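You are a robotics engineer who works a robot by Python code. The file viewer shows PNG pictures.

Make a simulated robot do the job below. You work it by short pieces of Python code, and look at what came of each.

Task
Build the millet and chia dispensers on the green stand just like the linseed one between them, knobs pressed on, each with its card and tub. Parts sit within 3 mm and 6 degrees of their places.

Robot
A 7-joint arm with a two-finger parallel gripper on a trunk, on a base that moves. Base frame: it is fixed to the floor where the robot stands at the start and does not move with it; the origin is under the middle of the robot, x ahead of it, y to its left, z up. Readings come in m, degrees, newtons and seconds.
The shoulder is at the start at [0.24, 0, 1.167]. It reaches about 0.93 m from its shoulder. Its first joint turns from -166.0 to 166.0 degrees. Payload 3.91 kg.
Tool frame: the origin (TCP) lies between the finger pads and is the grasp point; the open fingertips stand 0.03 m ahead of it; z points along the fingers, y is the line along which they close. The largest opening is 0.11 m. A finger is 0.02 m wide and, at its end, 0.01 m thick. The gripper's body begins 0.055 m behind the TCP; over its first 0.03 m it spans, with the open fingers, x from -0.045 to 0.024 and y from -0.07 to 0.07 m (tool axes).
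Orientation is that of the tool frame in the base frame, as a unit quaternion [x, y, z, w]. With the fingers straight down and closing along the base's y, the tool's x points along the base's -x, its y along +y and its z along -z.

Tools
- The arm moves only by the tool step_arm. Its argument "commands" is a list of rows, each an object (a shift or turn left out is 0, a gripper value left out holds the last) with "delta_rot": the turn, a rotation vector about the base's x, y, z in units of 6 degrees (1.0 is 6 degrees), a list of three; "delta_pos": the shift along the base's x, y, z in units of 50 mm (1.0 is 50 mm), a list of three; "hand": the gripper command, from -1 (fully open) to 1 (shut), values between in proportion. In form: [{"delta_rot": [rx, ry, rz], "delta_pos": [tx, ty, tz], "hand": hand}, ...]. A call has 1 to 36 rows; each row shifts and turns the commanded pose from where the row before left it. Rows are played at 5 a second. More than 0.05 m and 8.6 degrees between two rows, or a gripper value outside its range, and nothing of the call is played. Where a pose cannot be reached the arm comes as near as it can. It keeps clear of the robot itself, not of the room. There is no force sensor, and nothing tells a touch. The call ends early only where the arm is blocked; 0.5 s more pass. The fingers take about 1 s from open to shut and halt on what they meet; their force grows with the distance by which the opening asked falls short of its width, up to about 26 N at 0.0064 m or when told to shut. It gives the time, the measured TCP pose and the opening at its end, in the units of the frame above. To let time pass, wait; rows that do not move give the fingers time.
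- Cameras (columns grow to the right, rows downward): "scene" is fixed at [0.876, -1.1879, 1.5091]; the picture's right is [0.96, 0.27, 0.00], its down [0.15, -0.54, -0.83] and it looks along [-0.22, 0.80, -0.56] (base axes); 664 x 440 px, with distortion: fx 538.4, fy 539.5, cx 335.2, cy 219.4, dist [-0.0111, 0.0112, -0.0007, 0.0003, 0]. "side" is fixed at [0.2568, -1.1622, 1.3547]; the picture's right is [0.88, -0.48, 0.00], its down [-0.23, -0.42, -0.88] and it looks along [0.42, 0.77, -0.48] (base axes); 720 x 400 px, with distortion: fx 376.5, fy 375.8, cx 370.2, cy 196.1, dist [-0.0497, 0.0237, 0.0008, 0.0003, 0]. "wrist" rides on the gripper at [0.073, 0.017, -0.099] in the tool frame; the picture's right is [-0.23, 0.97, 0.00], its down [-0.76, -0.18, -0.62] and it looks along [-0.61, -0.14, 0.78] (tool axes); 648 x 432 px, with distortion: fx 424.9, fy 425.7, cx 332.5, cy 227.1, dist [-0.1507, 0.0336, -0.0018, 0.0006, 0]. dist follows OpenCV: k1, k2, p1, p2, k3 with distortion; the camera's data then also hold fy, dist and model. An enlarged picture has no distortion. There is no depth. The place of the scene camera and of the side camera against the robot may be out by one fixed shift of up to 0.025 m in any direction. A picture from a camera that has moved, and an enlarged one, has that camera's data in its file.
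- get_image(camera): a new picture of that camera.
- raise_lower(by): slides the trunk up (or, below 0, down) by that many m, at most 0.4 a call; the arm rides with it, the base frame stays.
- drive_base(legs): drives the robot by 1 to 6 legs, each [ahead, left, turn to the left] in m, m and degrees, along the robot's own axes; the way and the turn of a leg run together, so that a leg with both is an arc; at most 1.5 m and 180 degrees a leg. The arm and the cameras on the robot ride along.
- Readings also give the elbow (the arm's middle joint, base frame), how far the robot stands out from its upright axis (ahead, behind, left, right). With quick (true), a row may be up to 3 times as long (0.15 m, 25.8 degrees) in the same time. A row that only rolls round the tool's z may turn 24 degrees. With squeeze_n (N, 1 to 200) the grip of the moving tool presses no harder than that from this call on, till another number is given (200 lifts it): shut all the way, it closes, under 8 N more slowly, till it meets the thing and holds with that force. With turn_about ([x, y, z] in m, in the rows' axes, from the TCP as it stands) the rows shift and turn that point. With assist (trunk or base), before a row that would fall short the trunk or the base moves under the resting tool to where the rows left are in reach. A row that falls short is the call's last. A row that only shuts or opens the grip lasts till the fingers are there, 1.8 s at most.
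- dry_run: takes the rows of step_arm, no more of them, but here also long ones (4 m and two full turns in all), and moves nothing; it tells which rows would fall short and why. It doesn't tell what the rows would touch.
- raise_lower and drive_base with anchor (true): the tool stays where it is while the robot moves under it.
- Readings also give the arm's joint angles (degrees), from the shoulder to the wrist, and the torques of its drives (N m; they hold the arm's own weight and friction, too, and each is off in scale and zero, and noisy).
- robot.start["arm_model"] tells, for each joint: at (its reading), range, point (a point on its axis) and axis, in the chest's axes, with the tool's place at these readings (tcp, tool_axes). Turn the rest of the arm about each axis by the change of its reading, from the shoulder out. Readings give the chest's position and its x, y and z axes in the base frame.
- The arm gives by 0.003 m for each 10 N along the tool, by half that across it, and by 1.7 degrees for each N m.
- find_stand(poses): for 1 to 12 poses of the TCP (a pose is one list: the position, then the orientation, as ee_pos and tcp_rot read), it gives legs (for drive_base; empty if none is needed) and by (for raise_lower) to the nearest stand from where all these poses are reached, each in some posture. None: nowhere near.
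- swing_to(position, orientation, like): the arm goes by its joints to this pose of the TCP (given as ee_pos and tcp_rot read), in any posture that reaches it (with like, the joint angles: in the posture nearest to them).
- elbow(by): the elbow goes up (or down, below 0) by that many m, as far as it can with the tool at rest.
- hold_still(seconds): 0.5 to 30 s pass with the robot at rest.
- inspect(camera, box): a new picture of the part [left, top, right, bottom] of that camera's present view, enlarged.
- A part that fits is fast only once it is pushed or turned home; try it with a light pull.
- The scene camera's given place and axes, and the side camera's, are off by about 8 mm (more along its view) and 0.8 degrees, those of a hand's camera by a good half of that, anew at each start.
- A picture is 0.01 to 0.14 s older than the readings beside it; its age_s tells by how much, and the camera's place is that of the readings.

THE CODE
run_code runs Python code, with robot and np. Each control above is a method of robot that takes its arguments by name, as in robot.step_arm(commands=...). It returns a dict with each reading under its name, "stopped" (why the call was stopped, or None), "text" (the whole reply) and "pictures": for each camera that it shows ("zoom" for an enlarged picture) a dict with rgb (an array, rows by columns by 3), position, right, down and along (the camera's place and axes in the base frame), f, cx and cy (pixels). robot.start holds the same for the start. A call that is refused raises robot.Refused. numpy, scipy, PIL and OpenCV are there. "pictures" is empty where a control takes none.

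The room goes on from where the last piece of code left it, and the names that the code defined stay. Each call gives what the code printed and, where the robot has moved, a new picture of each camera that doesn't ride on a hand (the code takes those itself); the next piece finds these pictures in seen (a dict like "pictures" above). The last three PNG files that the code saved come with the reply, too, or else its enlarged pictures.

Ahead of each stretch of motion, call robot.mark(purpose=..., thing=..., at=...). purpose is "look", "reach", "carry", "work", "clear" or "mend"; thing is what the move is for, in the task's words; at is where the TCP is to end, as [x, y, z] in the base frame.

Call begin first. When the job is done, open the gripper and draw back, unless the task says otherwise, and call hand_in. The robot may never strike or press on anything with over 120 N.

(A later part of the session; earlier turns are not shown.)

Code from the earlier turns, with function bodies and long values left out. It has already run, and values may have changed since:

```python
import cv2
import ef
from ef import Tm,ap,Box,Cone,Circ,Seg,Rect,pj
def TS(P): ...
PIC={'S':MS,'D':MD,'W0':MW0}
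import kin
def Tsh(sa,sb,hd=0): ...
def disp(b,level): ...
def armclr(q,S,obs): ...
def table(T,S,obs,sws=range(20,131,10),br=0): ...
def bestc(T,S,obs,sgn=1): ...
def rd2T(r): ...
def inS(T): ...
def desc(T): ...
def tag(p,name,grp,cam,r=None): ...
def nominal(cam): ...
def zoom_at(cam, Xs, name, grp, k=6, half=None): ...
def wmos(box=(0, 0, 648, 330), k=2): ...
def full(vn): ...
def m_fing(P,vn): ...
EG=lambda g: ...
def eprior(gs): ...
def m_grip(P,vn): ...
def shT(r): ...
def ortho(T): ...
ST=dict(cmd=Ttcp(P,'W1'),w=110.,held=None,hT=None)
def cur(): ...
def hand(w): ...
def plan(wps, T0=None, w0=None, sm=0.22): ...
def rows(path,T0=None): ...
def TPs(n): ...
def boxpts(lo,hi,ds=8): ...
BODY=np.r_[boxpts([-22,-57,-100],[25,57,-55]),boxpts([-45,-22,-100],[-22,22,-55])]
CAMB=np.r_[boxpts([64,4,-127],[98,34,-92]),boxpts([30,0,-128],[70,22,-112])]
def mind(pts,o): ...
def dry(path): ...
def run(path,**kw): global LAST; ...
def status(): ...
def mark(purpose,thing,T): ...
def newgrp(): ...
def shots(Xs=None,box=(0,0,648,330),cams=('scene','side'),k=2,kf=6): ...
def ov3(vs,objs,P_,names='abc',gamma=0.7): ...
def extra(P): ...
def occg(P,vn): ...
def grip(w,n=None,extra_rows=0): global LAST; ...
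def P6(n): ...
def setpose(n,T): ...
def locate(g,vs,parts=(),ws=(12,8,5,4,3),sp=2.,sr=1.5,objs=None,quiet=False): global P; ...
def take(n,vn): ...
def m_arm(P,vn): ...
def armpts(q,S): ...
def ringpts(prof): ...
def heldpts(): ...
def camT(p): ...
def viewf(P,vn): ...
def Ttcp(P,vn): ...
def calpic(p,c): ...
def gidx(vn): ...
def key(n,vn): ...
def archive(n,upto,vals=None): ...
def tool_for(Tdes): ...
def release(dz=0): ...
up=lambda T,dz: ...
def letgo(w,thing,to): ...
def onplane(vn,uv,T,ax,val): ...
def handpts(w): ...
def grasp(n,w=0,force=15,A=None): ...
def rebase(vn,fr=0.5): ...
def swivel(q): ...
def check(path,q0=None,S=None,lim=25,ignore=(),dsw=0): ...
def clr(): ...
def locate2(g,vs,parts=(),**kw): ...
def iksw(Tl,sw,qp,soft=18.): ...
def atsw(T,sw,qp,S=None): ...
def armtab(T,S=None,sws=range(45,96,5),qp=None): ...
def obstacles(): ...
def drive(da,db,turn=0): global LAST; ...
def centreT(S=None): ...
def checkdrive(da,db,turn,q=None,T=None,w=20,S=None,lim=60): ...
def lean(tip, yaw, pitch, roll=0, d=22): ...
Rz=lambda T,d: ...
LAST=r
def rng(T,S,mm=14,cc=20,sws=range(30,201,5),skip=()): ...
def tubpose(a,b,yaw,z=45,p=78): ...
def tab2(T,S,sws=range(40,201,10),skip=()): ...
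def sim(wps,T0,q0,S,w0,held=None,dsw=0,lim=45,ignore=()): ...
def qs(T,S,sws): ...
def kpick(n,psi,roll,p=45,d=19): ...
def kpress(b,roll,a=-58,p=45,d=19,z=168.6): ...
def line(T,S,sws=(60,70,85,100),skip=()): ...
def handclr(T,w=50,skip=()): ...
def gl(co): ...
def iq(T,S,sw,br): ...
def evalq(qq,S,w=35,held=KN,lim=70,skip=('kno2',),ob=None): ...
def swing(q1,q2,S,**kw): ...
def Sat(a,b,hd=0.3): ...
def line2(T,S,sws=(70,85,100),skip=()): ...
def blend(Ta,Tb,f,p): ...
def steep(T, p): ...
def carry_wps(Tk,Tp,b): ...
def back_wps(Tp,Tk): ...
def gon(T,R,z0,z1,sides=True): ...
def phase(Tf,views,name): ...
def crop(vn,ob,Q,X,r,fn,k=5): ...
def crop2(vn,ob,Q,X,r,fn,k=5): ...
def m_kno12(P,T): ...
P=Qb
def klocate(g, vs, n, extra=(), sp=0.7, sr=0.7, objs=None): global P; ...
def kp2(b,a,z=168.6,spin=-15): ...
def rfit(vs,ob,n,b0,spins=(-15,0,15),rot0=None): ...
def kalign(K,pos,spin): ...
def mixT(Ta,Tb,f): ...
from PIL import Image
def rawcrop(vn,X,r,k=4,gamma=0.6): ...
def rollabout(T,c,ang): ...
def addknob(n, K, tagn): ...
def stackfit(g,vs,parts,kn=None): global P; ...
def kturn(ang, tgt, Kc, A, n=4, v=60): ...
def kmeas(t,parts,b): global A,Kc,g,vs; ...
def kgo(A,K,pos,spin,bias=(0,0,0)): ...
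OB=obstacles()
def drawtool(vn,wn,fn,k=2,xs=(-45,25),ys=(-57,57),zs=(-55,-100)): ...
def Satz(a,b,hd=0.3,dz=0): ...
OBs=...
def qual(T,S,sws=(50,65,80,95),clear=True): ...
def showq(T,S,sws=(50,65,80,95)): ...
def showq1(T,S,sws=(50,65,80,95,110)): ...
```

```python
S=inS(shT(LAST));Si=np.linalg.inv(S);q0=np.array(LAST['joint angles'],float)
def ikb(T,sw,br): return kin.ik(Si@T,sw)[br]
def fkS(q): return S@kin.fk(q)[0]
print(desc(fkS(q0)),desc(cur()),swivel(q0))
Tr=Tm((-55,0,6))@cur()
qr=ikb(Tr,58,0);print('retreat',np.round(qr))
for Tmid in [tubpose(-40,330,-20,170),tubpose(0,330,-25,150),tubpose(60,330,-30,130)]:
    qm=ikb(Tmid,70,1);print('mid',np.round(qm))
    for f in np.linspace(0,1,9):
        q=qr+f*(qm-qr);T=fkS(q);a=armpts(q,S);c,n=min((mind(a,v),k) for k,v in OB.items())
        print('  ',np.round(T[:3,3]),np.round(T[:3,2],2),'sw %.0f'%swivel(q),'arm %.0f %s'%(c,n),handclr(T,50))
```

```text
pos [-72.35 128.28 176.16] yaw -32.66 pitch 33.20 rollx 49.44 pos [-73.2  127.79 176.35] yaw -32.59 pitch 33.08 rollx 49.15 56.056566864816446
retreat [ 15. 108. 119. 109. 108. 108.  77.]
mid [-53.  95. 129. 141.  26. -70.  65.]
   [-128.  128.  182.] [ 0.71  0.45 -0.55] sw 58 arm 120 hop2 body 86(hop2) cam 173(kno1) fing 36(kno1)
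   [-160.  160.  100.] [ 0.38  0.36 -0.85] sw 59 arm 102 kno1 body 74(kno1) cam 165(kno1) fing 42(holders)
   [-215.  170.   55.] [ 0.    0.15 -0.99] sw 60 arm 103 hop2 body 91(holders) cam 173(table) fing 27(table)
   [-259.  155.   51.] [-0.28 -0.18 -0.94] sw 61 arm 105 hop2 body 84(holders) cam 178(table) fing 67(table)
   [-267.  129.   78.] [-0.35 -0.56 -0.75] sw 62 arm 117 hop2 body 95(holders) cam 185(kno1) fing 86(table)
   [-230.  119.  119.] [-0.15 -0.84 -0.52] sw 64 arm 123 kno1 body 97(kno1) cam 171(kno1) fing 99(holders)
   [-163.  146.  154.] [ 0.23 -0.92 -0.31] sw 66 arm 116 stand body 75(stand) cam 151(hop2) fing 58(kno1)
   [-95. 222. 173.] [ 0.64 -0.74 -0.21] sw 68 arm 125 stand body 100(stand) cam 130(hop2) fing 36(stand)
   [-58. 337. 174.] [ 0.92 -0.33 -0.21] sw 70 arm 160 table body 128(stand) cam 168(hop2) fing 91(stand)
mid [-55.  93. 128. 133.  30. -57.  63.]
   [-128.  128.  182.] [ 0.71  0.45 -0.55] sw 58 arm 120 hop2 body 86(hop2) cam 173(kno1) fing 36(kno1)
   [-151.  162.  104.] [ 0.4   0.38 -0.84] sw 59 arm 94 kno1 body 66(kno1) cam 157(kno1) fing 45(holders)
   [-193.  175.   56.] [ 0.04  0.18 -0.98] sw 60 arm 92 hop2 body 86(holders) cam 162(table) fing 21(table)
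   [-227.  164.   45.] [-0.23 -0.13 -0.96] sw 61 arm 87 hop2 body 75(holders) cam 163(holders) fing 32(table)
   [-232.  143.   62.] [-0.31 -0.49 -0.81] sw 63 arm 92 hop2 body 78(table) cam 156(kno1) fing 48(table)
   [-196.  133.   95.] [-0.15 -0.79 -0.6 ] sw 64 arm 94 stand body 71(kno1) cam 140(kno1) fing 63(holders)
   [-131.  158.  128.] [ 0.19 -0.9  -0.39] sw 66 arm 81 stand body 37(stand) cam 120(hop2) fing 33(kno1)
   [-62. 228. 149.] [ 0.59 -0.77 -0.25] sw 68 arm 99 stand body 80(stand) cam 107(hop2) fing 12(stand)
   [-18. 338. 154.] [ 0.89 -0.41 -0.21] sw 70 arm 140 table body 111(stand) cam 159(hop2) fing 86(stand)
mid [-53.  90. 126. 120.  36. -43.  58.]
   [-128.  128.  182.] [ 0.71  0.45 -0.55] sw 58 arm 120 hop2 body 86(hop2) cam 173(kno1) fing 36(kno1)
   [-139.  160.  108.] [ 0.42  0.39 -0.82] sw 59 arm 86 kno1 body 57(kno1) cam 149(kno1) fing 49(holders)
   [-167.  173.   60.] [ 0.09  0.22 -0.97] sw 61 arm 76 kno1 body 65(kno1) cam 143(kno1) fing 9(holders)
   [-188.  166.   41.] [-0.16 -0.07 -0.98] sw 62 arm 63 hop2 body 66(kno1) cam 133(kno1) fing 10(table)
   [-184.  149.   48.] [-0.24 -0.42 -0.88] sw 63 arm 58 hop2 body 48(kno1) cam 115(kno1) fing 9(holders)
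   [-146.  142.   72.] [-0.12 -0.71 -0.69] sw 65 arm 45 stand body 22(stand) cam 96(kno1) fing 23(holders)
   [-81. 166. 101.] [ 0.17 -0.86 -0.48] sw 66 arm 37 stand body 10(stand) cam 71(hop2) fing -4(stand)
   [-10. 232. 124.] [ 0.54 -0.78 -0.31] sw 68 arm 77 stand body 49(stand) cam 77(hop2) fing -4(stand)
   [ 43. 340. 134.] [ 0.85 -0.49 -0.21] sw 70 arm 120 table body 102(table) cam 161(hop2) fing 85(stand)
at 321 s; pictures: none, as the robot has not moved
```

```python
def fromW(W,sw,w3):
    Tq=np.eye(4);Tq[:3,3]=ap(Si,W)+205*np.array([0,0,1.]);q=kin.ik(Tq,sw)[0].copy();q[4:]=w3;return fkS(q),q
def Wof(T): return T[:3,3]-205*T[:3,2]
YAW2=-42;ZG=40;PG=79
Tg=tubpose(273.2,113.3,YAW2,ZG,PG);hd=np.array([np.cos(np.radians(YAW2)),np.sin(np.radians(YAW2)),0])
Tpp=Tm(-60*hd+[0,0,25])@Tg
Te=Tm(-130*hd+[-25,25,75])@Tg
for sw in(55,70,85,100): print(sw,np.round(ikb(Te,sw,1)),np.round(ikb(Tpp,sw,1)),np.round(ikb(Tg,sw,1)))
Tr=Tm((-52,0,8))@cur();qr=ikb(Tr,57,0);qe=ikb(Te,68,1)
from scipy.interpolate import CubicSpline
Wc=CubicSpline([0,0.35,0.7,1],[Wof(Tr),(-235,170,320),(-160,350,265),Wof(Te)],bc_type='natural')
seq=[]
for f in np.linspace(0,1,13):
    T,q=fromW(Wc(f),57+11*f,qr[4:]+(qe[4:]-qr[4:])*np.interp(f,[0,0.75,1],[0,0.93,1]));seq.append((T,q))
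    a=armpts(q,S);c,n=min((mind(a,v),k) for k,v in OB.items())
    print(np.round(T[:3,3]),np.round(T[:3,2],2),np.round(q),'m%.0f'%kin.margin(q).min(),'arm %.0f %s'%(c,n),handclr(T,50))
```

```text
55 [-28.  95. 132.  95.  51. -36.  27.] [-12.  85. 132.  66.  59. -30.  12.] [  1.  76. 131.  39.  77. -25. -10.]
70 [-35.  86. 122.  95.  50. -28.  40.] [-17.  78. 120.  66.  64. -23.  21.] [ -2.  72. 117.  39.  90. -20.  -8.]
85 [-40.  77. 112.  95.  42. -20.  59.] [-20.  71. 109.  66.  67. -16.  31.] [ -4.  67. 104.  39. 107. -15. -11.]
100 [-44.  66. 103.  95.  20. -14.  93.] [-22.  63.  97.  66.  63.  -8.  48.] [ -5.  62.  90.  39. 131. -11. -22.]
[-125.  128.  184.] [ 0.71  0.45 -0.55] [ 15. 109. 120. 109. 107. 107.  77.] m8 arm 117 hop2 body 83(hop2) cam 170(kno1) fing 33(kno1)
[-150.  133.  150.] [ 0.55  0.34 -0.76] [ 10. 110. 118. 113. 101.  93.  73.] m14 arm 119 kno1 body 83(kno1) cam 175(kno1) fing 63(kno1)
[-184.  135.  126.] [ 0.35  0.21 -0.91] [  5. 110. 116. 117.  95.  79.  69.] m14 arm 126 kno1 body 95(kno1) cam 188(kno1) fing 76(holders)
[-221.  135.  116.] [ 0.12  0.06 -0.99] [ -1. 111. 115. 122.  89.  65.  65.] m13 arm 133 lid2 body 119(kno1) cam 203(kno1) fing 84(holders)
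[-254.  136.  118.] [-0.08 -0.12 -0.99] [ -8. 110. 114. 126.  83.  51.  61.] m14 arm 129 lid2 body 136(kno1) cam 215(kno1) fing 105(table)
[-275.  139.  129.] [-0.24 -0.33 -0.91] [-16. 110. 113. 130.  78.  37.  57.] m14 arm 134 lid2 body 144(kno1) cam 220(kno1) fing 128(table)
[-272.  140.  148.] [-0.29 -0.56 -0.78] [-25. 109. 114. 133.  72.  23.  53.] m14 arm 137 lid2 body 135(kno1) cam 207(hop2) fing 142(table)
[-234.  143.  168.] [-0.19 -0.77 -0.61] [-33. 107. 116. 134.  66.   9.  49.] m13 arm 133 hop2 body 104(kno1) cam 178(hop2) fing 123(kno1)
[-162.  155.  183.] [ 0.05 -0.9  -0.44] [-39. 104. 118. 132.  60.  -5.  45.] m15 arm 100 hop2 body 63(hop2) cam 131(hop2) fing 58(kno1)
[-70. 179. 192.] [ 0.34 -0.9  -0.28] [-42. 101. 120. 126.  54. -19.  41.] m21 arm 74 hop2 body 48(hop2) cam 68(lid2) fing -5(hou2)
[ -2. 202. 169.] [ 0.48 -0.84 -0.26] [-41.  97. 122. 118.  53. -22.  40.] m25 arm 74 stand body 40(stand) cam 58(hop2) fing -9(hou2)
[ 67. 220. 144.] [ 0.61 -0.76 -0.23] [-38.  92. 123. 107.  51. -26.  39.] m24 arm 66 stand body 22(stand) cam 67(hop2) fing 3(stand)
[137. 238. 119.] [ 0.73 -0.66 -0.19] [-34.  88. 123.  95.  50. -29.  38.] m24 arm 65 stand body 23(stand) cam 78(hop2) fing 32(stand)
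at 321 s; pictures: none, as the robot has not moved
```

```python
from scipy.optimize import least_squares
def fromP(Pt,sw,w3,W0):
    r=least_squares(lambda W:fromW(W,sw,w3)[0][:3,3]-Pt,W0);T,q=fromW(r.x,sw,w3);return T,q,r.x,np.linalg.norm(r.fun)
Te=Tm(-120*hd+[-15,35,65])@Tg;qe=ikb(Te,68,1)
Pc=CubicSpline([0,0.25,0.55,0.8,1],[Tr[:3,3],(-180,170,175),(-150,275,160),(-10,320,135),Te[:3,3]],bc_type='natural')
seq=[];W=Wof(Tr)
for f in np.linspace(0,1,15):
    T,q,W,e=fromP(Pc(f),57+11*f,qr[4:]+(qe[4:]-qr[4:])*np.interp(f,[0,0.8,1],[0,0.95,1]),W);seq.append((T,q))
    a=armpts(q,S);c,n=min((mind(a,v),k) for k,v in OB.items())
    print(np.round(T[:3,3]),np.round(T[:3,2],2),np.round(W),np.round(q),'e%.1f m%.0f'%(e,kin.margin(q).min()),'arm %.0f %s'%(c,n),handclr(T,50))
```

```text
[-125.  128.  184.] [ 0.71  0.45 -0.55] [-270.   37.  297.] [ 15. 109. 120. 109. 107. 107.  77.] e0.0 m8 arm 117 hop2 body 83(hop2) cam 170(kno1) fing 33(kno1)
[-144.  137.  182.] [ 0.61  0.32 -0.73] [-269.   70.  330.] [  8. 112. 115. 116. 103.  96.  73.] e0.0 m12 arm 125 hop2 body 91(hop2) cam 182(kno1) fing 53(kno1)
[-161.  148.  179.] [ 0.47  0.2  -0.86] [-258.  106.  355.] [  1. 114. 111. 121.  98.  84.  69.] e0.0 m10 arm 127 hop2 body 97(hop2) cam 189(hop2) fing 76(kno1)
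[-175.  161.  176.] [ 0.31  0.07 -0.95] [-239.  146.  370.] [ -8. 115. 108. 125.  94.  73.  66.] e0.0 m9 arm 124 hop2 body 99(kno1) cam 189(hop2) fing 93(kno1)
[-183.  180.  174.] [ 0.16 -0.06 -0.98] [-217.  193.  375.] [-18. 116. 106. 129.  89.  62.  62.] e0.0 m8 arm 115 hop2 body 96(hop2) cam 182(hop2) fing 100(kno1)
[-185.  203.  171.] [ 0.04 -0.22 -0.97] [-193.  248.  371.] [-28. 115. 106. 131.  85.  50.  58.] e0.0 m9 arm 110 hop2 body 93(hop2) cam 172(hop2) fing 99(kno1)
[-179.  229.  167.] [-0.03 -0.39 -0.92] [-174.  310.  356.] [-39. 113. 107. 133.  81.  39.  55.] e0.0 m11 arm 118 hop2 body 85(hop2) cam 167(hop2) fing 96(kno1)
[-165.  256.  163.] [-0.01 -0.57 -0.82] [-163.  373.  332.] [-48. 111. 111. 134.  76.  27.  51.] e0.0 m13 arm 140 hop2 body 101(hop2) cam 174(hop2) fing 82(stand)
[-142.  283.  158.] [ 0.09 -0.71 -0.7 ] [-160.  428.  302.] [-56. 108. 115. 134.  72.  16.  47.] e0.0 m13 arm 167 hop2 body 124(hop2) cam 161(hop2) fing 73(stand)
[-110.  306.  152.] [ 0.25 -0.78 -0.57] [-160.  466.  269.] [-61. 104. 119. 132.  67.   5.  43.] e0.0 m15 arm 178 table body 144(table) cam 160(hop2) fing 78(stand)
[-69. 320. 145.] [ 0.41 -0.79 -0.45] [-154.  483.  237.] [-62. 100. 123. 129.  63.  -7.  40.] e0.0 m18 arm 157 table body 129(table) cam 168(hop2) fing 75(stand)
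[-20. 322. 137.] [ 0.56 -0.75 -0.34] [-136.  476.  205.] [-58.  96. 125. 123.  58. -18.  36.] e0.0 m22 arm 137 table body 111(table) cam 166(hop2) fing 67(stand)
[ 34. 306. 128.] [ 0.63 -0.72 -0.28] [-95. 454. 186.] [-52.  93. 125. 114.  57. -22.  35.] e0.0 m22 arm 122 table body 99(table) cam 150(hop2) fing 50(stand)
[ 93. 277. 118.] [ 0.68 -0.7  -0.24] [-45. 420. 168.] [-43.  90. 124. 103.  56. -25.  34.] e0.0 m23 arm 108 table body 66(stand) cam 119(hop2) fing 35(stand)
[154. 242. 109.] [ 0.73 -0.66 -0.19] [  5. 376. 148.] [-33.  86. 123.  90.  55. -27.  33.] e0.0 m24 arm 68 stand body 30(stand) cam 86(hop2) fing 46(stand)
at 321 s; pictures: none, as the robot has not moved
```

```python
def mkflip(j5c,n=15,swe=70):
    seq=[];W=Wof(Tr);qe=ikb(Te,swe,1)
    for f in np.linspace(0,1,n):
        u=np.interp(f,[0,0.8,1],[0,0.95,1]);w3=qr[4:]+(qe[4:]-qr[4:])*u
        uc=qr[5]/(qr[5]-qe[5]);fc=np.interp(uc,[0,0.95,1],[0,0.8,1]);base=qr[4]+(qe[4]-qr[4])*uc
        d=(j5c-base)*np.interp(f,[0,fc-0.12,fc+0.08,1],[0,1,1,0]);w3[0]+=d;w3[2]-=d
        T,q,W,e=fromP(Pc(f),57+(swe-57)*min(1,f*2),w3,W);seq.append((T,q))
    return seq
def probe7(path):
    # dry-run the path and then roll about the tool's z until joint 7 ends: tells joint 7 at the path's end
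    out=[]
    for sgn in(1,-1):
        R=rows(path);k=36-len(R);zb=(TS(P)@path[-1][0])[:3,2];step=300/k
        R+=[{'delta_rot':(sgn*step/6*zb).tolist()}]*k
        t=robot.dry_run(commands=R)['text'];out.append('n=%d step %.1f: %s'%(len(path),step,t[:170]))
    print('\n'.join(out))
for j5c in(65,90,45):
    seq=mkflip(j5c);path=[(T,50) for T,q in seq]+[(Tpp,72),(Tg,72)]
    print('j5c',j5c,'min margin',min(kin.margin(q).min() for T,q in seq).round(),np.round([q[4] for T,q in seq]));probe7(path)
```

```text
j5c 65 min margin 8.0 [107. 103.  98.  94.  89.  85.  81.  76.  72.  67.  63.  58.  57.  56.  55.]
n=17 step 15.8: would fall short: row 31, 32, 33, 34, 35, 36 (row 31: joint 5, 7 at its end (1 is at the shoulder); short by 0.001 m and 4.0 degrees; another posture of the arm reaches t
n=17 step 15.8: every row is in reach
j5c 90 min margin 8.0 [107. 106. 105. 103. 102. 101. 100.  98.  97.  92.  88.  80.  71.  63.  55.]
n=17 step 15.8: would fall short: row 31, 32, 33, 34, 35, 36 (row 31: joint 5, 7 at its end (1 is at the shoulder); short by 0.001 m and 4.0 degrees; another posture of the arm reaches t
n=17 step 15.8: every row is in reach
j5c 45 min margin 8.0 [107. 100.  93.  86.  79.  72.  65.  58.  52.  47.  43.  41.  45.  50.  55.]
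n=17 step 15.8: would fall short: row 31, 32, 33, 34, 35, 36 (row 31: joint 5, 7 at its end (1 is at the shoulder); short by 0.001 m and 4.0 degrees; another posture of the arm reaches t
n=17 step 15.8: every row is in reach
at 321 s; pictures: scene, side
```

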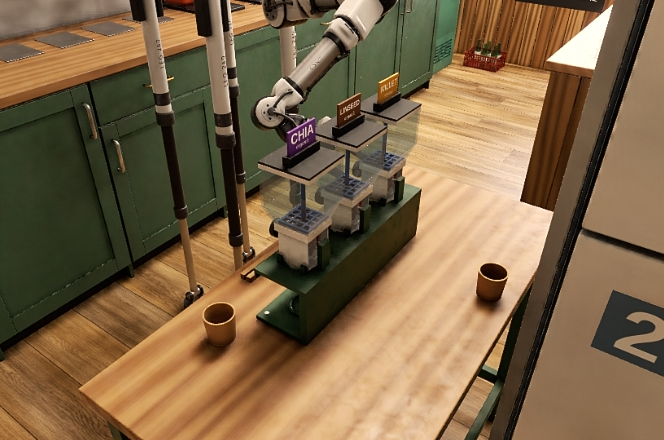

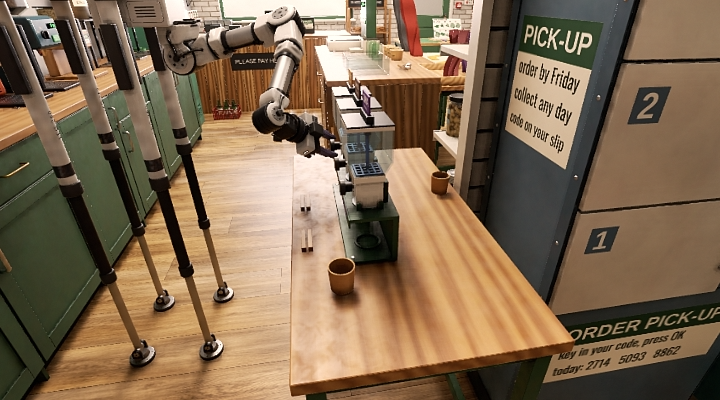

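```python
def toring(zt,yawp=-25):
    return [tubpose(245,150,-42,zt+25,PG),tubpose(190,215,-42,zt+25,PG),tubpose(100,262,-42,zt+25,PG),tubpose(0,262,-38,zt+22,PG),tubpose(-15,195,-30,zt+20,PG),tubpose(0,135,yawp,zt+18,PG)]
for j5c in(65,90,45):
    seq=mkflip(j5c);path=[(T,50) for T,q in seq]+[(Tpp,72),(Tg,72)]+[(T,72) for T in toring(ZG)]
    print('j5c',j5c);probe7(path)
for sw in(55,70,85,100): print(sw,np.round(ikb(path[-1][0],sw,1)),np.round(ikb(path[-1][0],sw,0)))
```

```text
j5c 65
n=23 step 23.1: would fall short: row 29, 30, 31, 32, 33, 34, 35, 36 (row 29: joint 5, 7 at its end (1 is at the shoulder); short by 0.001 m and 11.0 degrees; another posture of the arm 
n=23 step 23.1: would fall short: row 36 (row 36: joint 2, 7 at its end (1 is at the shoulder); short by 0.001 m and 23.0 degrees; another posture of the arm reaches the last pose; with 
j5c 90
n=23 step 23.1: would fall short: row 29, 30, 31, 32, 33, 34, 35, 36 (row 29: joint 5, 7 at its end (1 is at the shoulder); short by 0.001 m and 11.0 degrees; another posture of the arm 
n=23 step 23.1: would fall short: row 36 (row 36: joint 2, 7 at its end (1 is at the shoulder); short by 0.001 m and 22.0 degrees; another posture of the arm reaches the last pose; with 
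j5c 45
n=23 step 23.1: would fall short: row 29, 30, 31, 32, 33, 34, 35, 36 (row 29: joint 5, 7 at its end (1 is at the shoulder); short by 0.001 m and 11.0 degrees; another posture of the arm 
n=23 step 23.1: would fall short: row 36 (row 36: joint 2, 7 at its end (1 is at the shoulder); short by 0.001 m and 23.0 degrees; another posture of the arm reaches the last pose; with 
55 [ -6.  91. 140. 111.  15. -81.  44.] [  -6.   91.  140.  111. -165.   81. -136.]
70 [-15.  83. 132. 111.  21. -77.  56.] [ -15.   83.  132.  111. -159.   77. -124.]
85 [-23.  73. 125. 111.  27. -72.  68.] [ -23.   73.  125.  111. -153.   72. -112.]
100 [-30.  62. 119. 111.  31. -66.  80.] [ -30.   62.  119.  111. -149.   66. -100.]
at 321 s; pictures: scene, side
```

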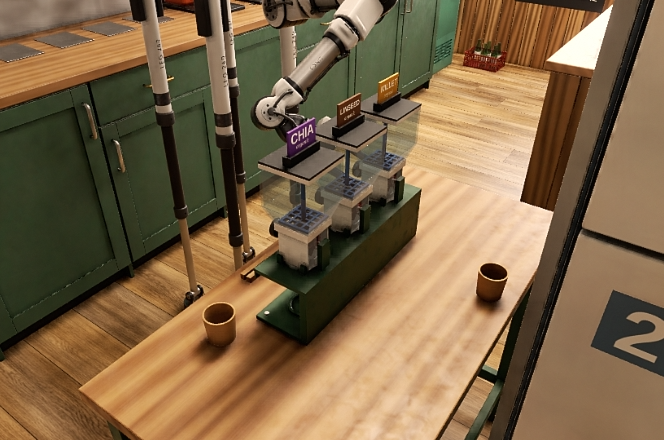

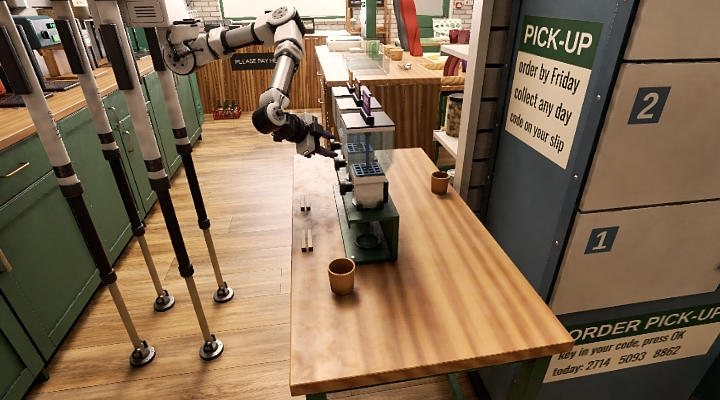

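```python
def check2(path,sws=(50,65,80,95,110),lim=45,ignore=()):
    # arm clearance along a path for a range of elbow swivels (the arm's shape does not depend on the wrist's branch)
    ob=obstacles();S=inS(shT(LAST));Si=np.linalg.inv(S);rep={};q4=[]
    for i,(T,w) in enumerate(path):
        for sw in sws:
            ss=kin.ik(Si@T,sw)
            if not ss: print('far',i);break
            a=armpts(ss[1],S);q4.append(ss[1][3])
            for on,o in ob.items():
                if on in ignore: continue
                d=mind(a,o)
                if d<lim and d<rep.get(('arm',on),(1e9,))[0]: rep[('arm',on)]=(d,i)
    hp=heldpts() if ST['held'] else None;pv=None
    for i,(T1,w) in enumerate(path):
        for T in ([T1] if pv is None else [ortho(pv*(1-f)+T1*f) for f in(1/3,2/3,1)]):
            parts={'body':ap(T,BODY),'cam':ap(T,CAMB),'fing':ap(T,handpts(w if ST['held'] is None else max(w,ST.get('gw',0))))}
            if ST['held']: parts['held']=ap(T@ST['hT'],hp)
            for pn,pts in parts.items():
                for on,o in ob.items():
                    if on in ignore: continue
                    d=mind(pts,o)
                    if d<lim and d<rep.get((pn,on),(1e9,))[0]: rep[(pn,on)]=(d,i)
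        pv=T1
    print('rows',len(path),'q4 %.0f..%.0f'%(min(q4),max(q4)),'| near:',', '.join('%s-%s %.0f@%d'%(*k,*v) for k,v in sorted(rep.items(),key=lambda x:x[1][0])))
seq=mkflip(65)
wps=[(Tm((-45,0,5))@cur(),90)]+[(T,250,48 if i<4 else 48+24*min(1,(i-3)/6)) for i,(T,q) in enumerate(seq) if i>0]+[(Tpp,150,72)]
p=plan(wps);check2(p)
R=rows(p);print(max(np.linalg.norm(r['delta_rot']) for r in R)*6,max(np.linalg.norm(r['delta_pos']) for r in R)*50)
check2(plan([(Tg,60)],T0=Tpp,w0=72))
for T,w in p[:8]: print(desc(T),round(w))
print(len(p))
```

```text
rows 40 q4 66..134 | near: fing-kno1 2@0, fing-stand 10@0, fing-hop2 12@0, fing-fun2 13@0, fing-hou2 14@0, fing-pegs 17@0, fing-rot2 18@0, body-stand 21@36, fing-gra2 25@0, body-hop2 32@0, fing-tub2 34@39, arm-stand 34@39, body-table 35@39, body-lin 41@0
7.806863979149886 47.504933052315735
rows 10 q4 39..66 | near: fing-tub2 -1@6, body-table 10@9, fing-shelf 25@9, arm-table 28@9, fing-table 28@9, arm-stand 29@9, body-tub2 34@9, body-stand 40@0
pos [-74.03 127.79 176.44] yaw -32.59 pitch 33.08 rollx 49.15 48
pos [-78.55 127.79 176.94] yaw -32.59 pitch 33.08 rollx 49.15 48
pos [-89.16 127.82 178.11] yaw -32.55 pitch 33.08 rollx 49.09 48
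pos [-104.24  128.35  179.64] yaw -31.94 pitch 32.96 rollx 48.04 48
pos [-119.92  130.22  180.85] yaw -29.83 pitch 32.50 rollx 44.37 48
pos [-133.73  133.8   181.28] yaw -25.86 pitch 31.35 rollx 37.66 48
pos [-145.3   138.57  180.9 ] yaw -20.75 pitch 29.36 rollx 29.45 48
pos [-154.83  143.95  179.91] yaw -15.31 pitch 26.66 rollx 21.43 48
40
at 321 s; pictures: none, as the robot has not moved
```

```python
Te=Tm(-120*hd+[-12,45,60])@Tg
seq=mkflip(65)
p1=plan([(Tr,90)],sm=0.12)
wps=[(T,250,48 if i<3 else 48+24*min(1,(i-2)/6)) for i,(T,q) in enumerate(seq) if i>0]+[(Tpp,170,72)]
p2=plan(wps,T0=Tr,sm=0.18);print(len(p1),len(p2));check2(p1+p2)
R=rows(p1+p2);print(max(np.linalg.norm(r['delta_rot']) for r in R)*6,max(np.linalg.norm(r['delta_pos']) for r in R)*50)
if len(p2)<=36:
    mark('clear','millet knob',Tr);run(p1)
    assert dry(p2)
    probe7(p2[1::2]+[(Tg,72)]+[(T,72) for T in toring(ZG)])
```

```text
6 36
rows 42 q4 66..134 | near: fing-kno1 2@0, fing-stand 11@0, fing-hop2 13@0, fing-fun2 14@0, fing-hou2 16@0, fing-rot2 18@0, fing-pegs 18@0, body-stand 21@38, fing-gra2 25@0, body-hop2 33@0, fing-tub2 34@41, arm-stand 34@41, body-table 35@41, body-lin 42@0
7.8361155850678985 48.32033111675146
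t 322.6 read pos [-123.46  126.64  186.06] yaw -32.62 pitch 33.26 rollx 49.24 | read-cmd [ 1.7 -1.1  1.7] rot [-0.04 -0.19  0.01] | w 48.1 | q [14.9, 108.5, 119.2, 109.0, 107.7, 107.6, 77.1] elbow [-166.  327.  488.] trunk [-0.685, -0.003]
dry: every row is in reach
n=25 step 27.3: would fall short: row 31, 32, 33, 34, 35, 36 (row 31: joint 3, 7 at its end (1 is at the shoulder); short by 0.001 m and 26.0 degrees; another posture of the arm reaches 
n=25 step 27.3: every row is in reach
at 323 s; pictures: scene, side
```

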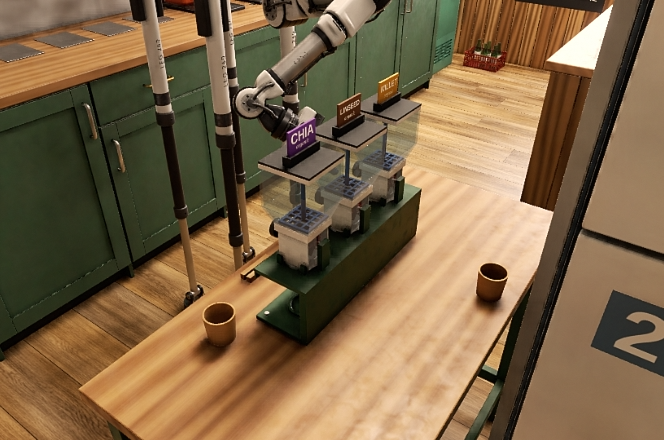

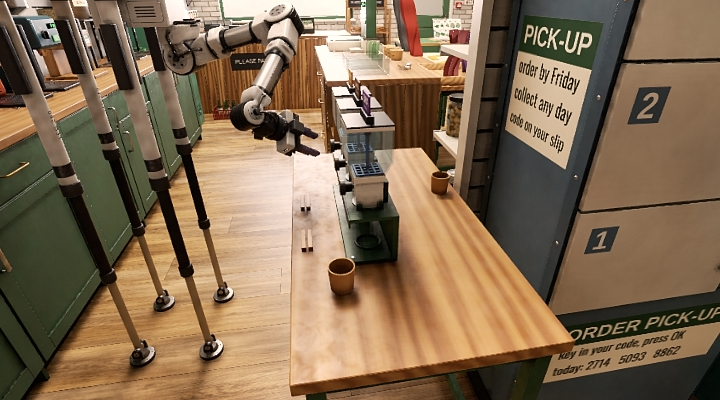

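```python
lf=np.array([-hd[1],hd[0],0])
Te=Tm(-150*hd+36*lf+[0,0,62])@Tg
Pc=CubicSpline([0,0.25,0.55,0.8,1],[Tr[:3,3],(-180,170,175),(-150,275,160),(-10,325,135),Te[:3,3]],bc_type='natural')
seq=mkflip(65)
wps=[(T,250,48 if i<3 else 48+24*min(1,(i-2)/6)) for i,(T,q) in enumerate(seq) if i>0]+[(Tm(-100*hd+20*lf+[0,0,40])@Tg,240,72),(Tpp,200,72)]
p2=plan(wps,sm=0.16);print(len(p2));check2(p2)
R=rows(p2);print(max(np.linalg.norm(r['delta_rot']) for r in R)*6,max(np.linalg.norm(r['delta_pos']) for r in R)*50)
assert len(p2)<=36 and dry(p2)
mark('reach','tub for the millet dispenser',Tg)
run(p2);clr()
g,vs=shots(np.array([260,125,35.]),kf=5)
A=locate(g,vs,['tub2'])
Image.fromarray(PIC[vs[0]]['rgb']).save('a.png')
```

```text
35
rows 35 q4 66..134 | near: body-stand 29@32, fing-stand 32@28, fing-tub2 34@34, arm-stand 34@34, fing-kno1 34@0, body-table 35@34
7.874480604608789 48.92704111465356
dry: every row is in reach
t 330.0 read pos [216.59 165.34  70.36] yaw 138.79 pitch -78.88 rollx 0.74 | read-cmd [ 2.6 -1.2  1.5] rot [-0.02  0.19  0.06] | w 72.0 | q [-20.5, 49.0, 73.3, 65.7, 120.4, 7.1, 13.3] elbow [-222.  509.  164.] trunk [-0.685, -0.003]
sw 126.7 arm clearance 35 (stand)
{'g92w': (385, 0.49), 'g92c': (323, 0.08), 'g92i': (955, 0.23)}
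tool pos [215.39 165.17  71.3 ] yaw 137.85 pitch -78.91 rollx -0.10 | minus cmd [ 1.37 -1.41  2.48] [ 0.07  0.06 -0.05] e [-1.18  0.24  0.94  0.05 -0.16 -0.12] sd [0.15 0.19 0.17 0.1  0.12 0.11]
tub2.a=273.20(0.09), tub2.b=113.32(0.17), tub2.z=0.14(0.10), tub2.rx=0.05(0.10), tub2.ry=0.01(0.10), tub2.t=0.00
at 330 s; pictures: scene, side, a.png
```

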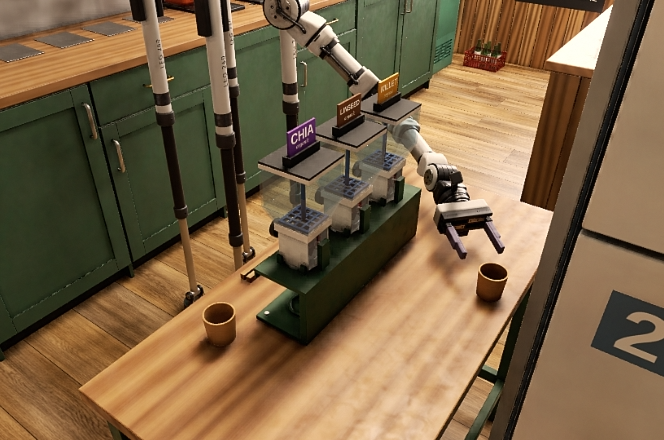

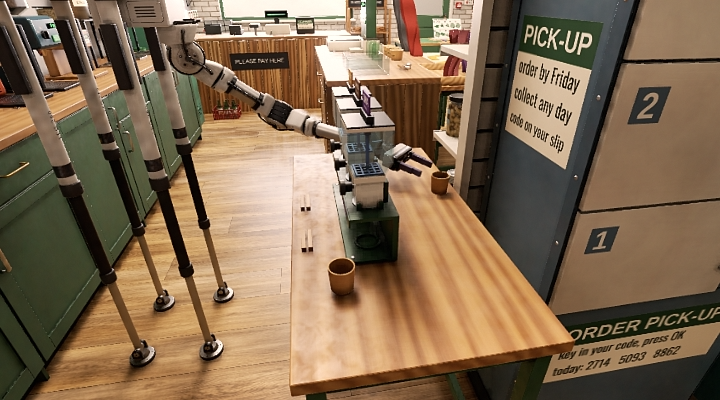

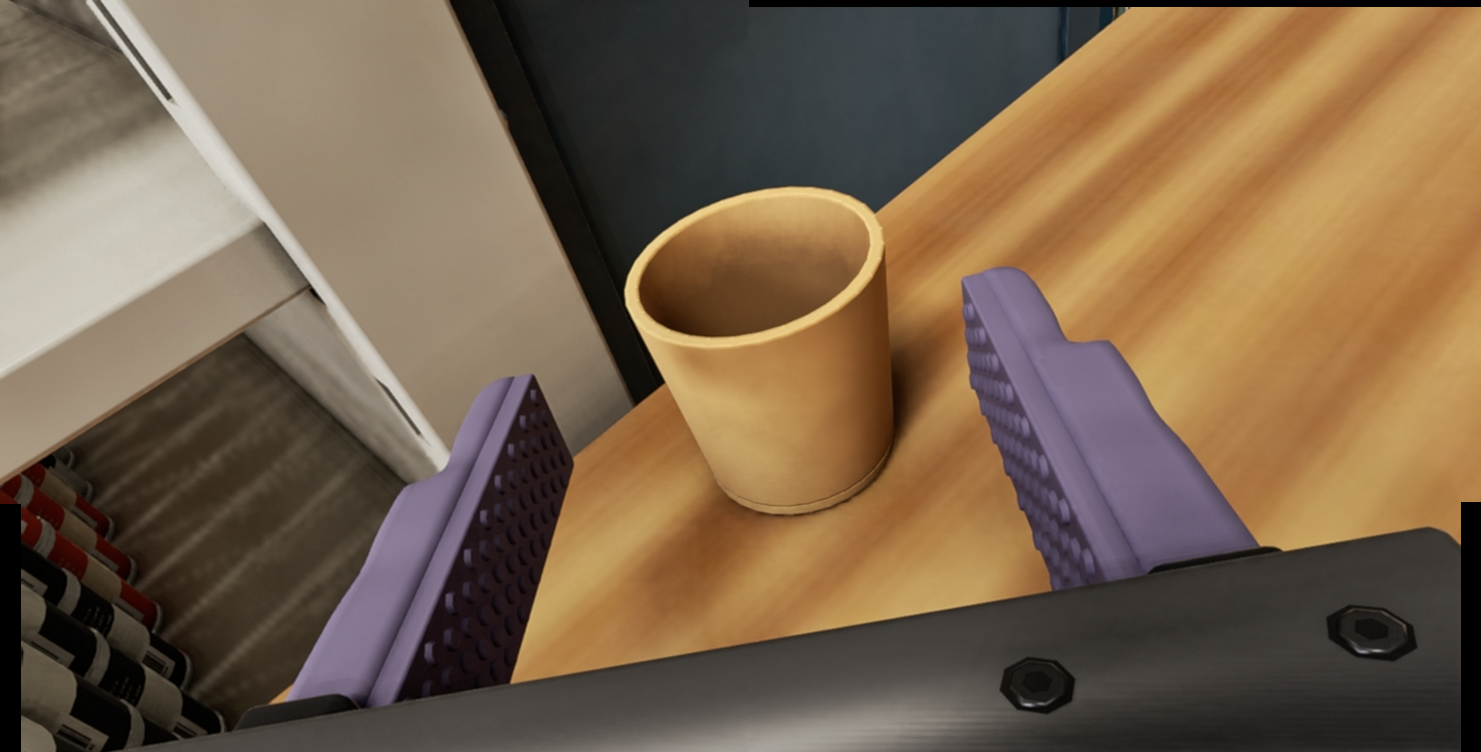

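```python
OB=obstacles();S=inS(shT(LAST));Si=np.linalg.inv(S)
for T in [Tpp,Tg]+toring(ZG):
    print(np.round(T[:3,3]))
    for sw in(80,100,115,127,140,155):
        q=ikb(T,sw,1);a=armpts(q,S);cs=sorted((round(mind(a[:50],v)),k) for k,v in OB.items())[:2]
        print('   ',sw,np.round(q).astype(int),'elbow',np.round(a[-1,:3]),cs)
probe7([(Tg,72)]+[(T,72) for T in toring(ZG)])
```

```text
[214. 167.  69.]
    80 [-19  74 113  66  66 -18  28] elbow [-162.  529.  274.] [(50, 'stand'), (67, 'table')]
    100 [-22  63  97  66  63  -8  48] elbow [-187.  535.  222.] [(50, 'stand'), (67, 'table')]
    115 [-22  55  84  66  -3  -3 127] elbow [-207.  527.  185.] [(50, 'stand'), (67, 'table')]
    127 [ -21   49   73   66  -60   -7 -166] elbow [-225.  513.  158.] [(50, 'stand'), (67, 'table')]
    140 [ -17   42   60   66  -67  -13 -148] elbow [-243.  491.  134.] [(50, 'stand'), (63, 'table')]
    155 [  -8   36   40   66  -65  -21 -137] elbow [-262.  458.  113.] [(43, 'table'), (50, 'stand')]
[259. 126.  44.]
    80 [ -4  69 108  39 100 -17  -9] elbow [-161.  434.  250.] [(30, 'stand'), (42, 'table')]
    100 [ -5  62  90  39 131 -11 -22] elbow [-174.  438.  222.] [(30, 'stand'), (42, 'table')]
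    115 [ -4  57  75  39 172  -8 -49] elbow [-185.  434.  202.] [(29, 'stand'), (42, 'table')]
    127 [  -2   54   63   39 -151   -9  -75] elbow [-195.  427.  188.] [(29, 'stand'), (42, 'table')]
    140 [   1   50   49   39 -121  -12  -92] elbow [-205.  416.  175.] [(28, 'stand'), (42, 'table')]
    155 [   6   47   31   39 -100  -17  -99] elbow [-215.  399.  164.] [(26, 'stand'), (42, 'table')]
[230. 163.  69.]
    80 [-17  73 112  60  74 -17  19] elbow [-159.  513.  272.] [(49, 'stand'), (67, 'table')]
    100 [-19  63  95  60  80  -7  30] elbow [-181.  518.  225.] [(49, 'stand'), (67, 'table')]
    115 [ -19   56   82   60  -58   -1 -179] elbow [-199.  511.  191.] [(49, 'stand'), (67, 'table')]
    127 [ -17   50   71   60  -81   -7 -145] elbow [-215.  498.  166.] [(49, 'stand'), (67, 'table')]
    140 [ -13   44   57   60  -77  -13 -138] elbow [-231.  478.  144.] [(49, 'stand'), (67, 'table')]
    155 [  -5   39   38   60  -71  -20 -131] elbow [-248.  448.  125.] [(49, 'stand'), (52, 'table')]
[175. 228.  69.]
    80 [-32  75 116  80  64 -20  34] elbow [-187.  600.  280.] [(67, 'table'), (112, 'stand')]
    100 [-36  63 102  80  54  -9  60] elbow [-220.  605.  217.] [(67, 'table'), (112, 'stand')]
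    115 [-37  53  91  80 -19  -5 145] elbow [-246.  593.  172.] [(67, 'table'), (112, 'stand')]
    127 [ -37   45   81   80  -57  -10 -167] elbow [-266.  574.  140.] [(67, 'table'), (112, 'stand')]
    140 [ -33   37   69   80  -64  -17 -150] elbow [-287.  545.  110.] [(47, 'table'), (112, 'stand')]
    155 [ -25   29   50   80  -63  -26 -139] elbow [-307.  503.   85.] [(28, 'table'), (112, 'stand')]
[ 85. 275.  69.]
    80 [-46  76 122 100  57 -26  47] elbow [-235.  675.  285.] [(67, 'table'), (159, 'stand')]
    100 [-53  63 111 100  42 -14  77] elbow [-283.  679.  211.] [(67, 'table'), (159, 'stand')]
    115 [-58  52 104 100  -4  -9 133] elbow [-319.  661.  158.] [(67, 'table'), (159, 'stand')]
    127 [-60  43  98 100 -40 -13 178] elbow [-346.  636.  120.] [(64, 'table'), (159, 'stand')]
    140 [ -61   33   91  100  -54  -21 -159] elbow [-372.  599.   85.] [(53, 'table'), (159, 'stand')]
    155 [ -59   21   79  100  -58  -30 -144] elbow [-396.  545.   55.] [(41, 'table'), (159, 'stand')]
[-15. 274.  66.]
    80 [-51  77 130 118  48 -42  62] elbow [-260.  700.  285.] [(64, 'table'), (182, 'stand')]
    100 [-62  63 124 118  41 -30  83] elbow [-326.  709.  209.] [(64, 'table'), (182, 'stand')]
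    115 [-70  52 120 118  27 -22 107] elbow [-376.  694.  154.] [(64, 'table'), (182, 'stand')]
    127 [-77  43 119 118   7 -19 135] elbow [-415.  668.  115.] [(63, 'table'), (182, 'stand')]
    140 [-86  34 119 118 -17 -20 168] elbow [-452.  628.   79.] [(59, 'table'), (182, 'stand')]
    155 [-100   23  124  118  -36  -26 -163] elbow [-488.  568.   49.] [(56, 'table'), (182, 'stand')]
[-32. 205.  64.]
    80 [-34  77 131 118  35 -65  65] elbow [-195.  619.  284.] [(64, 'table'), (139, 'stand')]
    100 [-45  63 124 118  37 -55  81] elbow [-256.  648.  208.] [(64, 'table'), (139, 'stand')]
    115 [-54  52 121 118  36 -47  95] elbow [-309.  648.  154.] [(64, 'table'), (139, 'stand')]
    127 [-61  43 120 118  33 -41 107] elbow [-354.  635.  115.] [(64, 'table'), (139, 'stand')]
    140 [-70  34 120 118  28 -35 122] elbow [-403.  608.   79.] [(63, 'table'), (139, 'stand')]
    155 [-84  23 125 118  17 -30 144] elbow [-455.  562.   49.] [(62, 'table'), (139, 'stand')]
[-18. 143.  62.]
    80 [-20  76 127 111  25 -74  64] elbow [-162.  539.  283.] [(61, 'table'), (87, 'holders')]
    100 [-30  62 119 111  31 -66  80] elbow [-210.  574.  207.] [(61, 'table'), (87, 'holders')]
    115 [-36  51 114 111  34 -60  91] elbow [-257.  582.  153.] [(61, 'table'), (87, 'holders')]
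    127 [-41  42 111 111  36 -54 101] elbow [-299.  576.  114.] [(60, 'table'), (87, 'holders')]
    140 [-47  32 108 111  36 -48 112] elbow [-348.  558.   78.] [(57, 'table'), (87, 'holders')]
    155 [-56  20 108 111  34 -40 127] elbow [-403.  523.   48.] [(56, 'table'), (87, 'holders')]
n=7 step 10.3: would fall short: row 20, 21, 22, 23, 24, 25, 26, 27, 28, 29, 30, 31, 32, 33, 34, 35, 36 (row 20: joint 5, 7 at its end (1 is at the shoulder); short by 0.002 m and 6.0 d
n=7 step 10.3: would fall short: row 35, 36 (row 35: joint 2, 7 at its end (1 is at the shoulder); short by 0.002 m and 12.0 degrees; another posture of the arm reaches the last pose; w
at 330 s; pictures: scene, side
```

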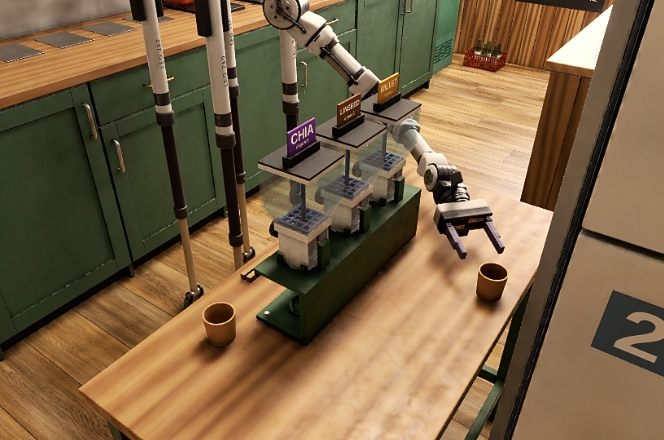

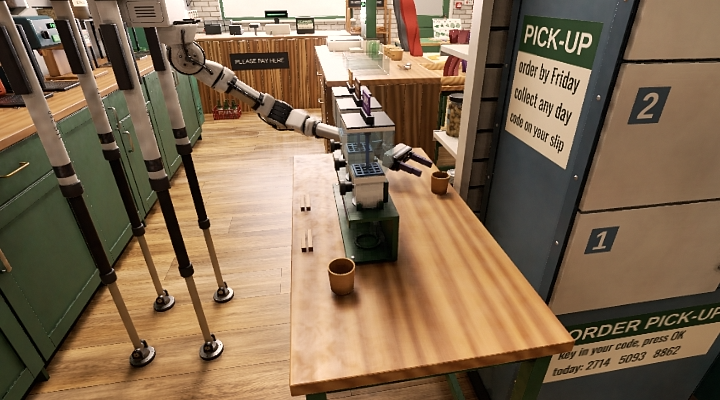

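```python
off=A[:3,3]-cur()[:3,3]
Tgc=Tm(-off+[-0.3,0,-0.3])@tubpose(P['tub2.a'],P['tub2.b'],YAW2,ZG,PG)
p=plan([(Tm(-22*hd+[0,0,4])@Tgc,50),(Tgc,35)],sm=0.15);check2(p,sws=(100,127,150),lim=30);assert dry(p)
mark('reach','tub for the millet dispenser',Tgc)
run(p);clr()
g,vs=shots(np.array([260,125,35.]),kf=5)
A=locate(g,vs,['tub2'])
print('tub axis in tool',np.round(ap(np.linalg.inv(A)@TPs('tub2'),[0,0,ZG]),2))
Image.fromarray(PIC[vs[0]]['rgb']).save('a.png')
```

```text
rows 11 q4 40..66 | near: fing-tub2 -2@8, body-table 7@10, arm-table 25@10, fing-table 25@10, fing-shelf 27@10, arm-stand 27@10
dry: every row is in reach
t 332.5 read pos [258.58 128.19  42.36] yaw 138.39 pitch -78.84 rollx 0.41 | read-cmd [1.6 0.3 1.3] rot [ 0.05  0.17 -0.01] | w 72.0 | q [-4.4, 66.5, 101.8, 39.2, 110.5, -14.6, -12.7] elbow [-165.  436.  240.] trunk [-0.685, -0.003]
sw 87.3 arm clearance 26 (table)
{'g93w': (352, 0.41), 'g93c': (311, 0.11), 'g93i': (893, 0.23)}
tool pos [258.31 127.93  42.95] yaw 137.81 pitch -78.95 rollx -0.15 | minus cmd [1.38 0.05 1.92] [ 0.06  0.02 -0.04] e [-0.34 -0.16  0.58 -0.04 -0.15 -0.03] sd [0.09 0.15 0.13 0.12 0.11 0.18]
tub2.a=273.20(0.09), tub2.b=113.46(0.17), tub2.z=0.08(0.10), tub2.rx=0.08(0.11), tub2.ry=-0.01(0.10), tub2.t=0.00
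tub axis in tool [ 1.17  0.82 20.95]
at 333 s; pictures: scene, side, a.png
```

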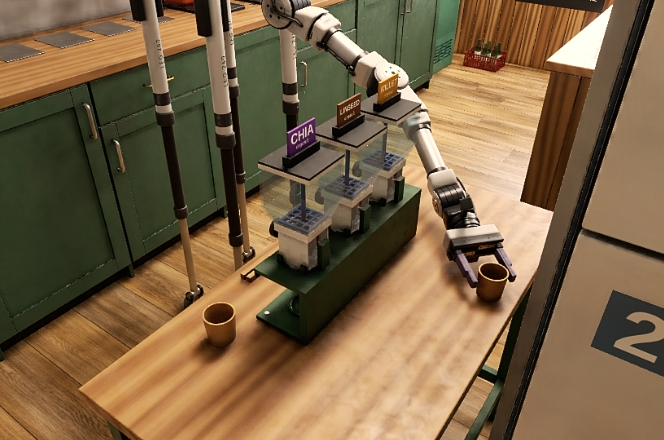

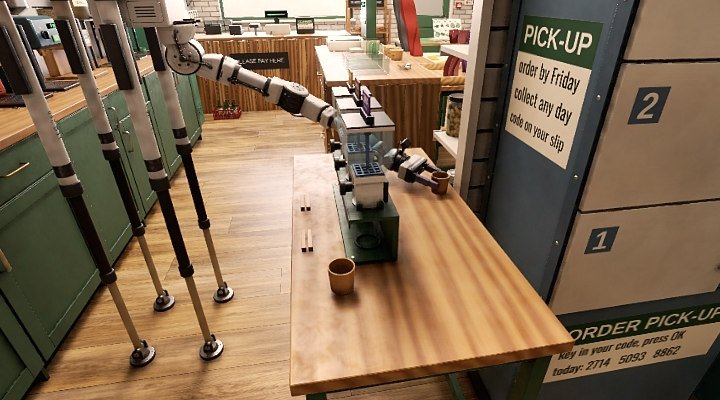

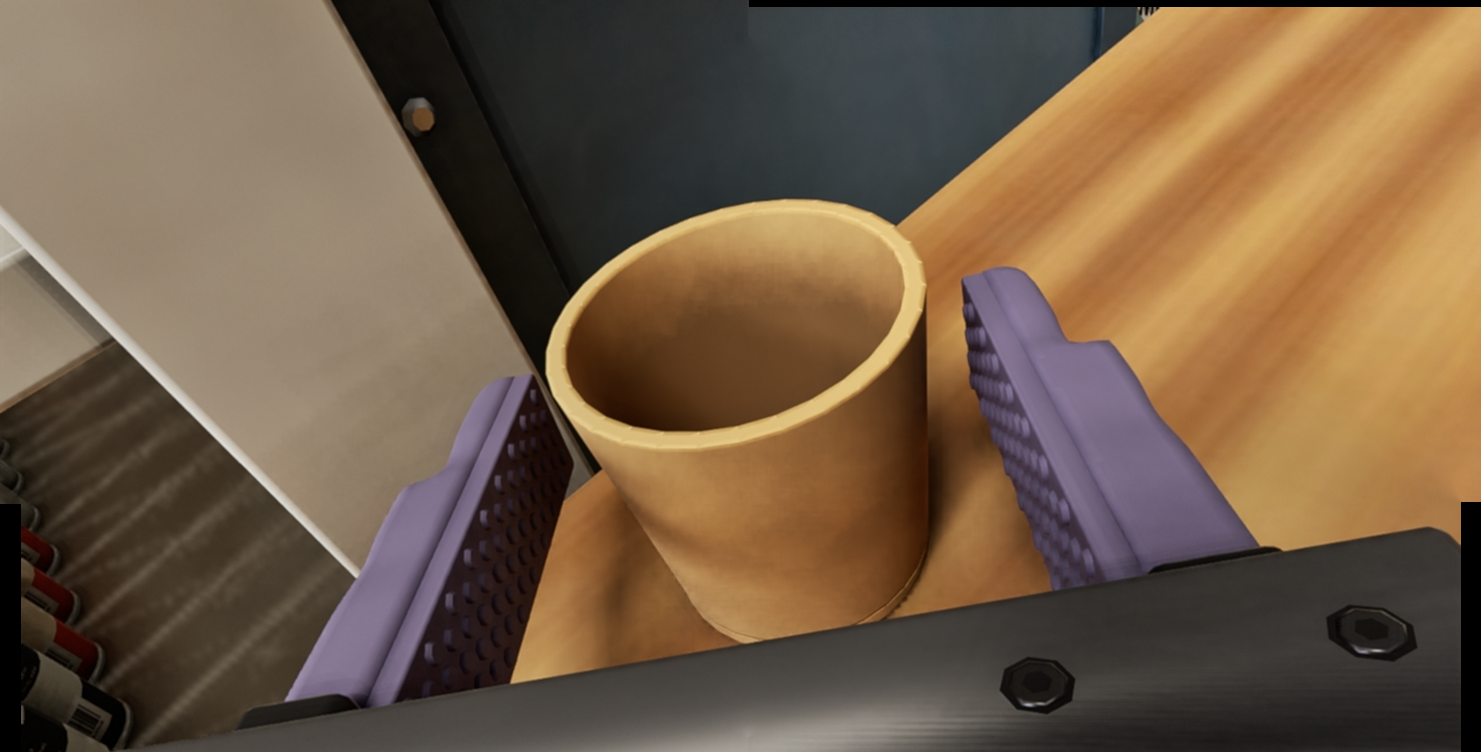

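```python
P['tub2.rx']=0.;P['tub2.ry']=0.;P['tub2.z']=0.
grasp('tub2',0,12,A=A)
g,vs=shots(np.array([260,125,35.]),kf=5)
A=locate(g,vs,[])
off=A[:3,3]-cur()[:3,3]
Ttub0=TPs('tub2').copy()
def tubat(a,b,zb,yaw,A0,T0,yaw0,off):
    # command that puts the held tub's bottom centre at (a,b,zb), the hand turned about the vertical to this yaw
    M=Tm((a,b,zb),rz=yaw-yaw0)@Tm(-T0[:3,3]);T=M@A0;T[:3,3]-=off;return T
A0=cur().copy();A0[:3,3]=A[:3,3]
tb=lambda a,b,zb,yaw:tubat(a,b,zb,yaw,A0,Ttub0,YAW2,off)
wps=[(tb(270,117,16,-42),70),(tb(235,165,25,-42),170),(tb(175,235,25,-42),200),(tb(95,278,25,-40),200),(tb(10,276,25,-32),200),(tb(-22,212,23,-22),160),(tb(-13,155,21,-18),110),(tb(-1,137,20,-18),50)]
p=plan(wps);check2(p,sws=(55,70,85,100,127),lim=30,ignore=('tub2',));dry(p)
check2(plan([(tb(0,135,9.6,-18),30)],T0=p[-1][0]),lim=25,ignore=('tub2',))
print(OB['stand'])
```

```text
t 334.5 read pos [258.7  128.13  42.66] yaw 138.16 pitch -78.90 rollx 0.22 | read-cmd [1.8 0.3 1.6] rot [ 0.03  0.1  -0.06] | w 55.4 | q [-4.3, 66.5, 101.8, 39.2, 110.5, -14.6, -12.7] elbow [-165.  435.  238.] trunk [-0.685, -0.003]
{'g94w': (318, 0.31), 'g94c': (275, 0.13), 'g94i': (890, 0.21)}
tool pos [258.39 127.87  43.18] yaw 137.75 pitch -78.92 rollx -0.12 | minus cmd [ 1.45 -0.    2.14] [ 0.07  0.04 -0.14] e [-0.39 -0.14  0.51  0.02 -0.07 -0.08] sd [0.09 0.16 0.13 0.12 0.12 0.19]
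tub2.a=273.74(0.09), tub2.b=114.10(0.18), tub2.z=0.09(0.10), tub2.rx=0.12(0.11), tub2.ry=-0.02(0.10), tub2.t=-0.02
in hand [-38.32  -0.08  28.52] z axis [ 0.982  0.001 -0.191] x axis [ 0.143 -0.671  0.728]
rows 22 q4 40..120 | near: held-table -1@0, body-stand 6@20, held-stand 8@21, body-table 8@0, held-fun2 12@14, fing-fun2 16@21, fing-stand 19@21, arm-table 26@0, body-holders 26@21, fing-table 26@0, cam-kno1 29@21, arm-stand 29@0
dry: every row is in reach
rows 7 q4 109..110 | near: held-stand -3@6, body-stand 6@0, held-table 7@6, held-fun2 14@0, fing-fun2 16@0, body-table 17@6, body-holders 18@6, fing-stand 19@0
[(array([[1., 0., 0., 0.],
       [0., 1., 0., 0.],
       [0., 0., 1., 0.],
       [0., 0., 0., 1.]]), [-54, -210, 117], [60, 210, 125]), (array([[1., 0., 0., 0.],
       [0., 1., 0., 0.],
       [0., 0., 1., 0.],
       [0., 0., 0., 1.]]), [-54, -210, 102], [-50, 210, 125]), (array([[1., 0., 0., 0.],
       [0., 1., 0., 0.],
       [0., 0., 1., 0.],
       [0., 0., 0., 1.]]), [46, -210, 0], [60, 210, 125]), (array([[1., 0., 0., 0.],
       [0., 1., 0., 0.],
       [0., 0., 1., 0.],
       [0., 0., 0., 1.]]), [-60, -210, 0], [60, 210, 10])]
at 335 s; pictures: scene, side, 1202_zoom.png, 1203_zoom.png, 1204_zoom.png
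```

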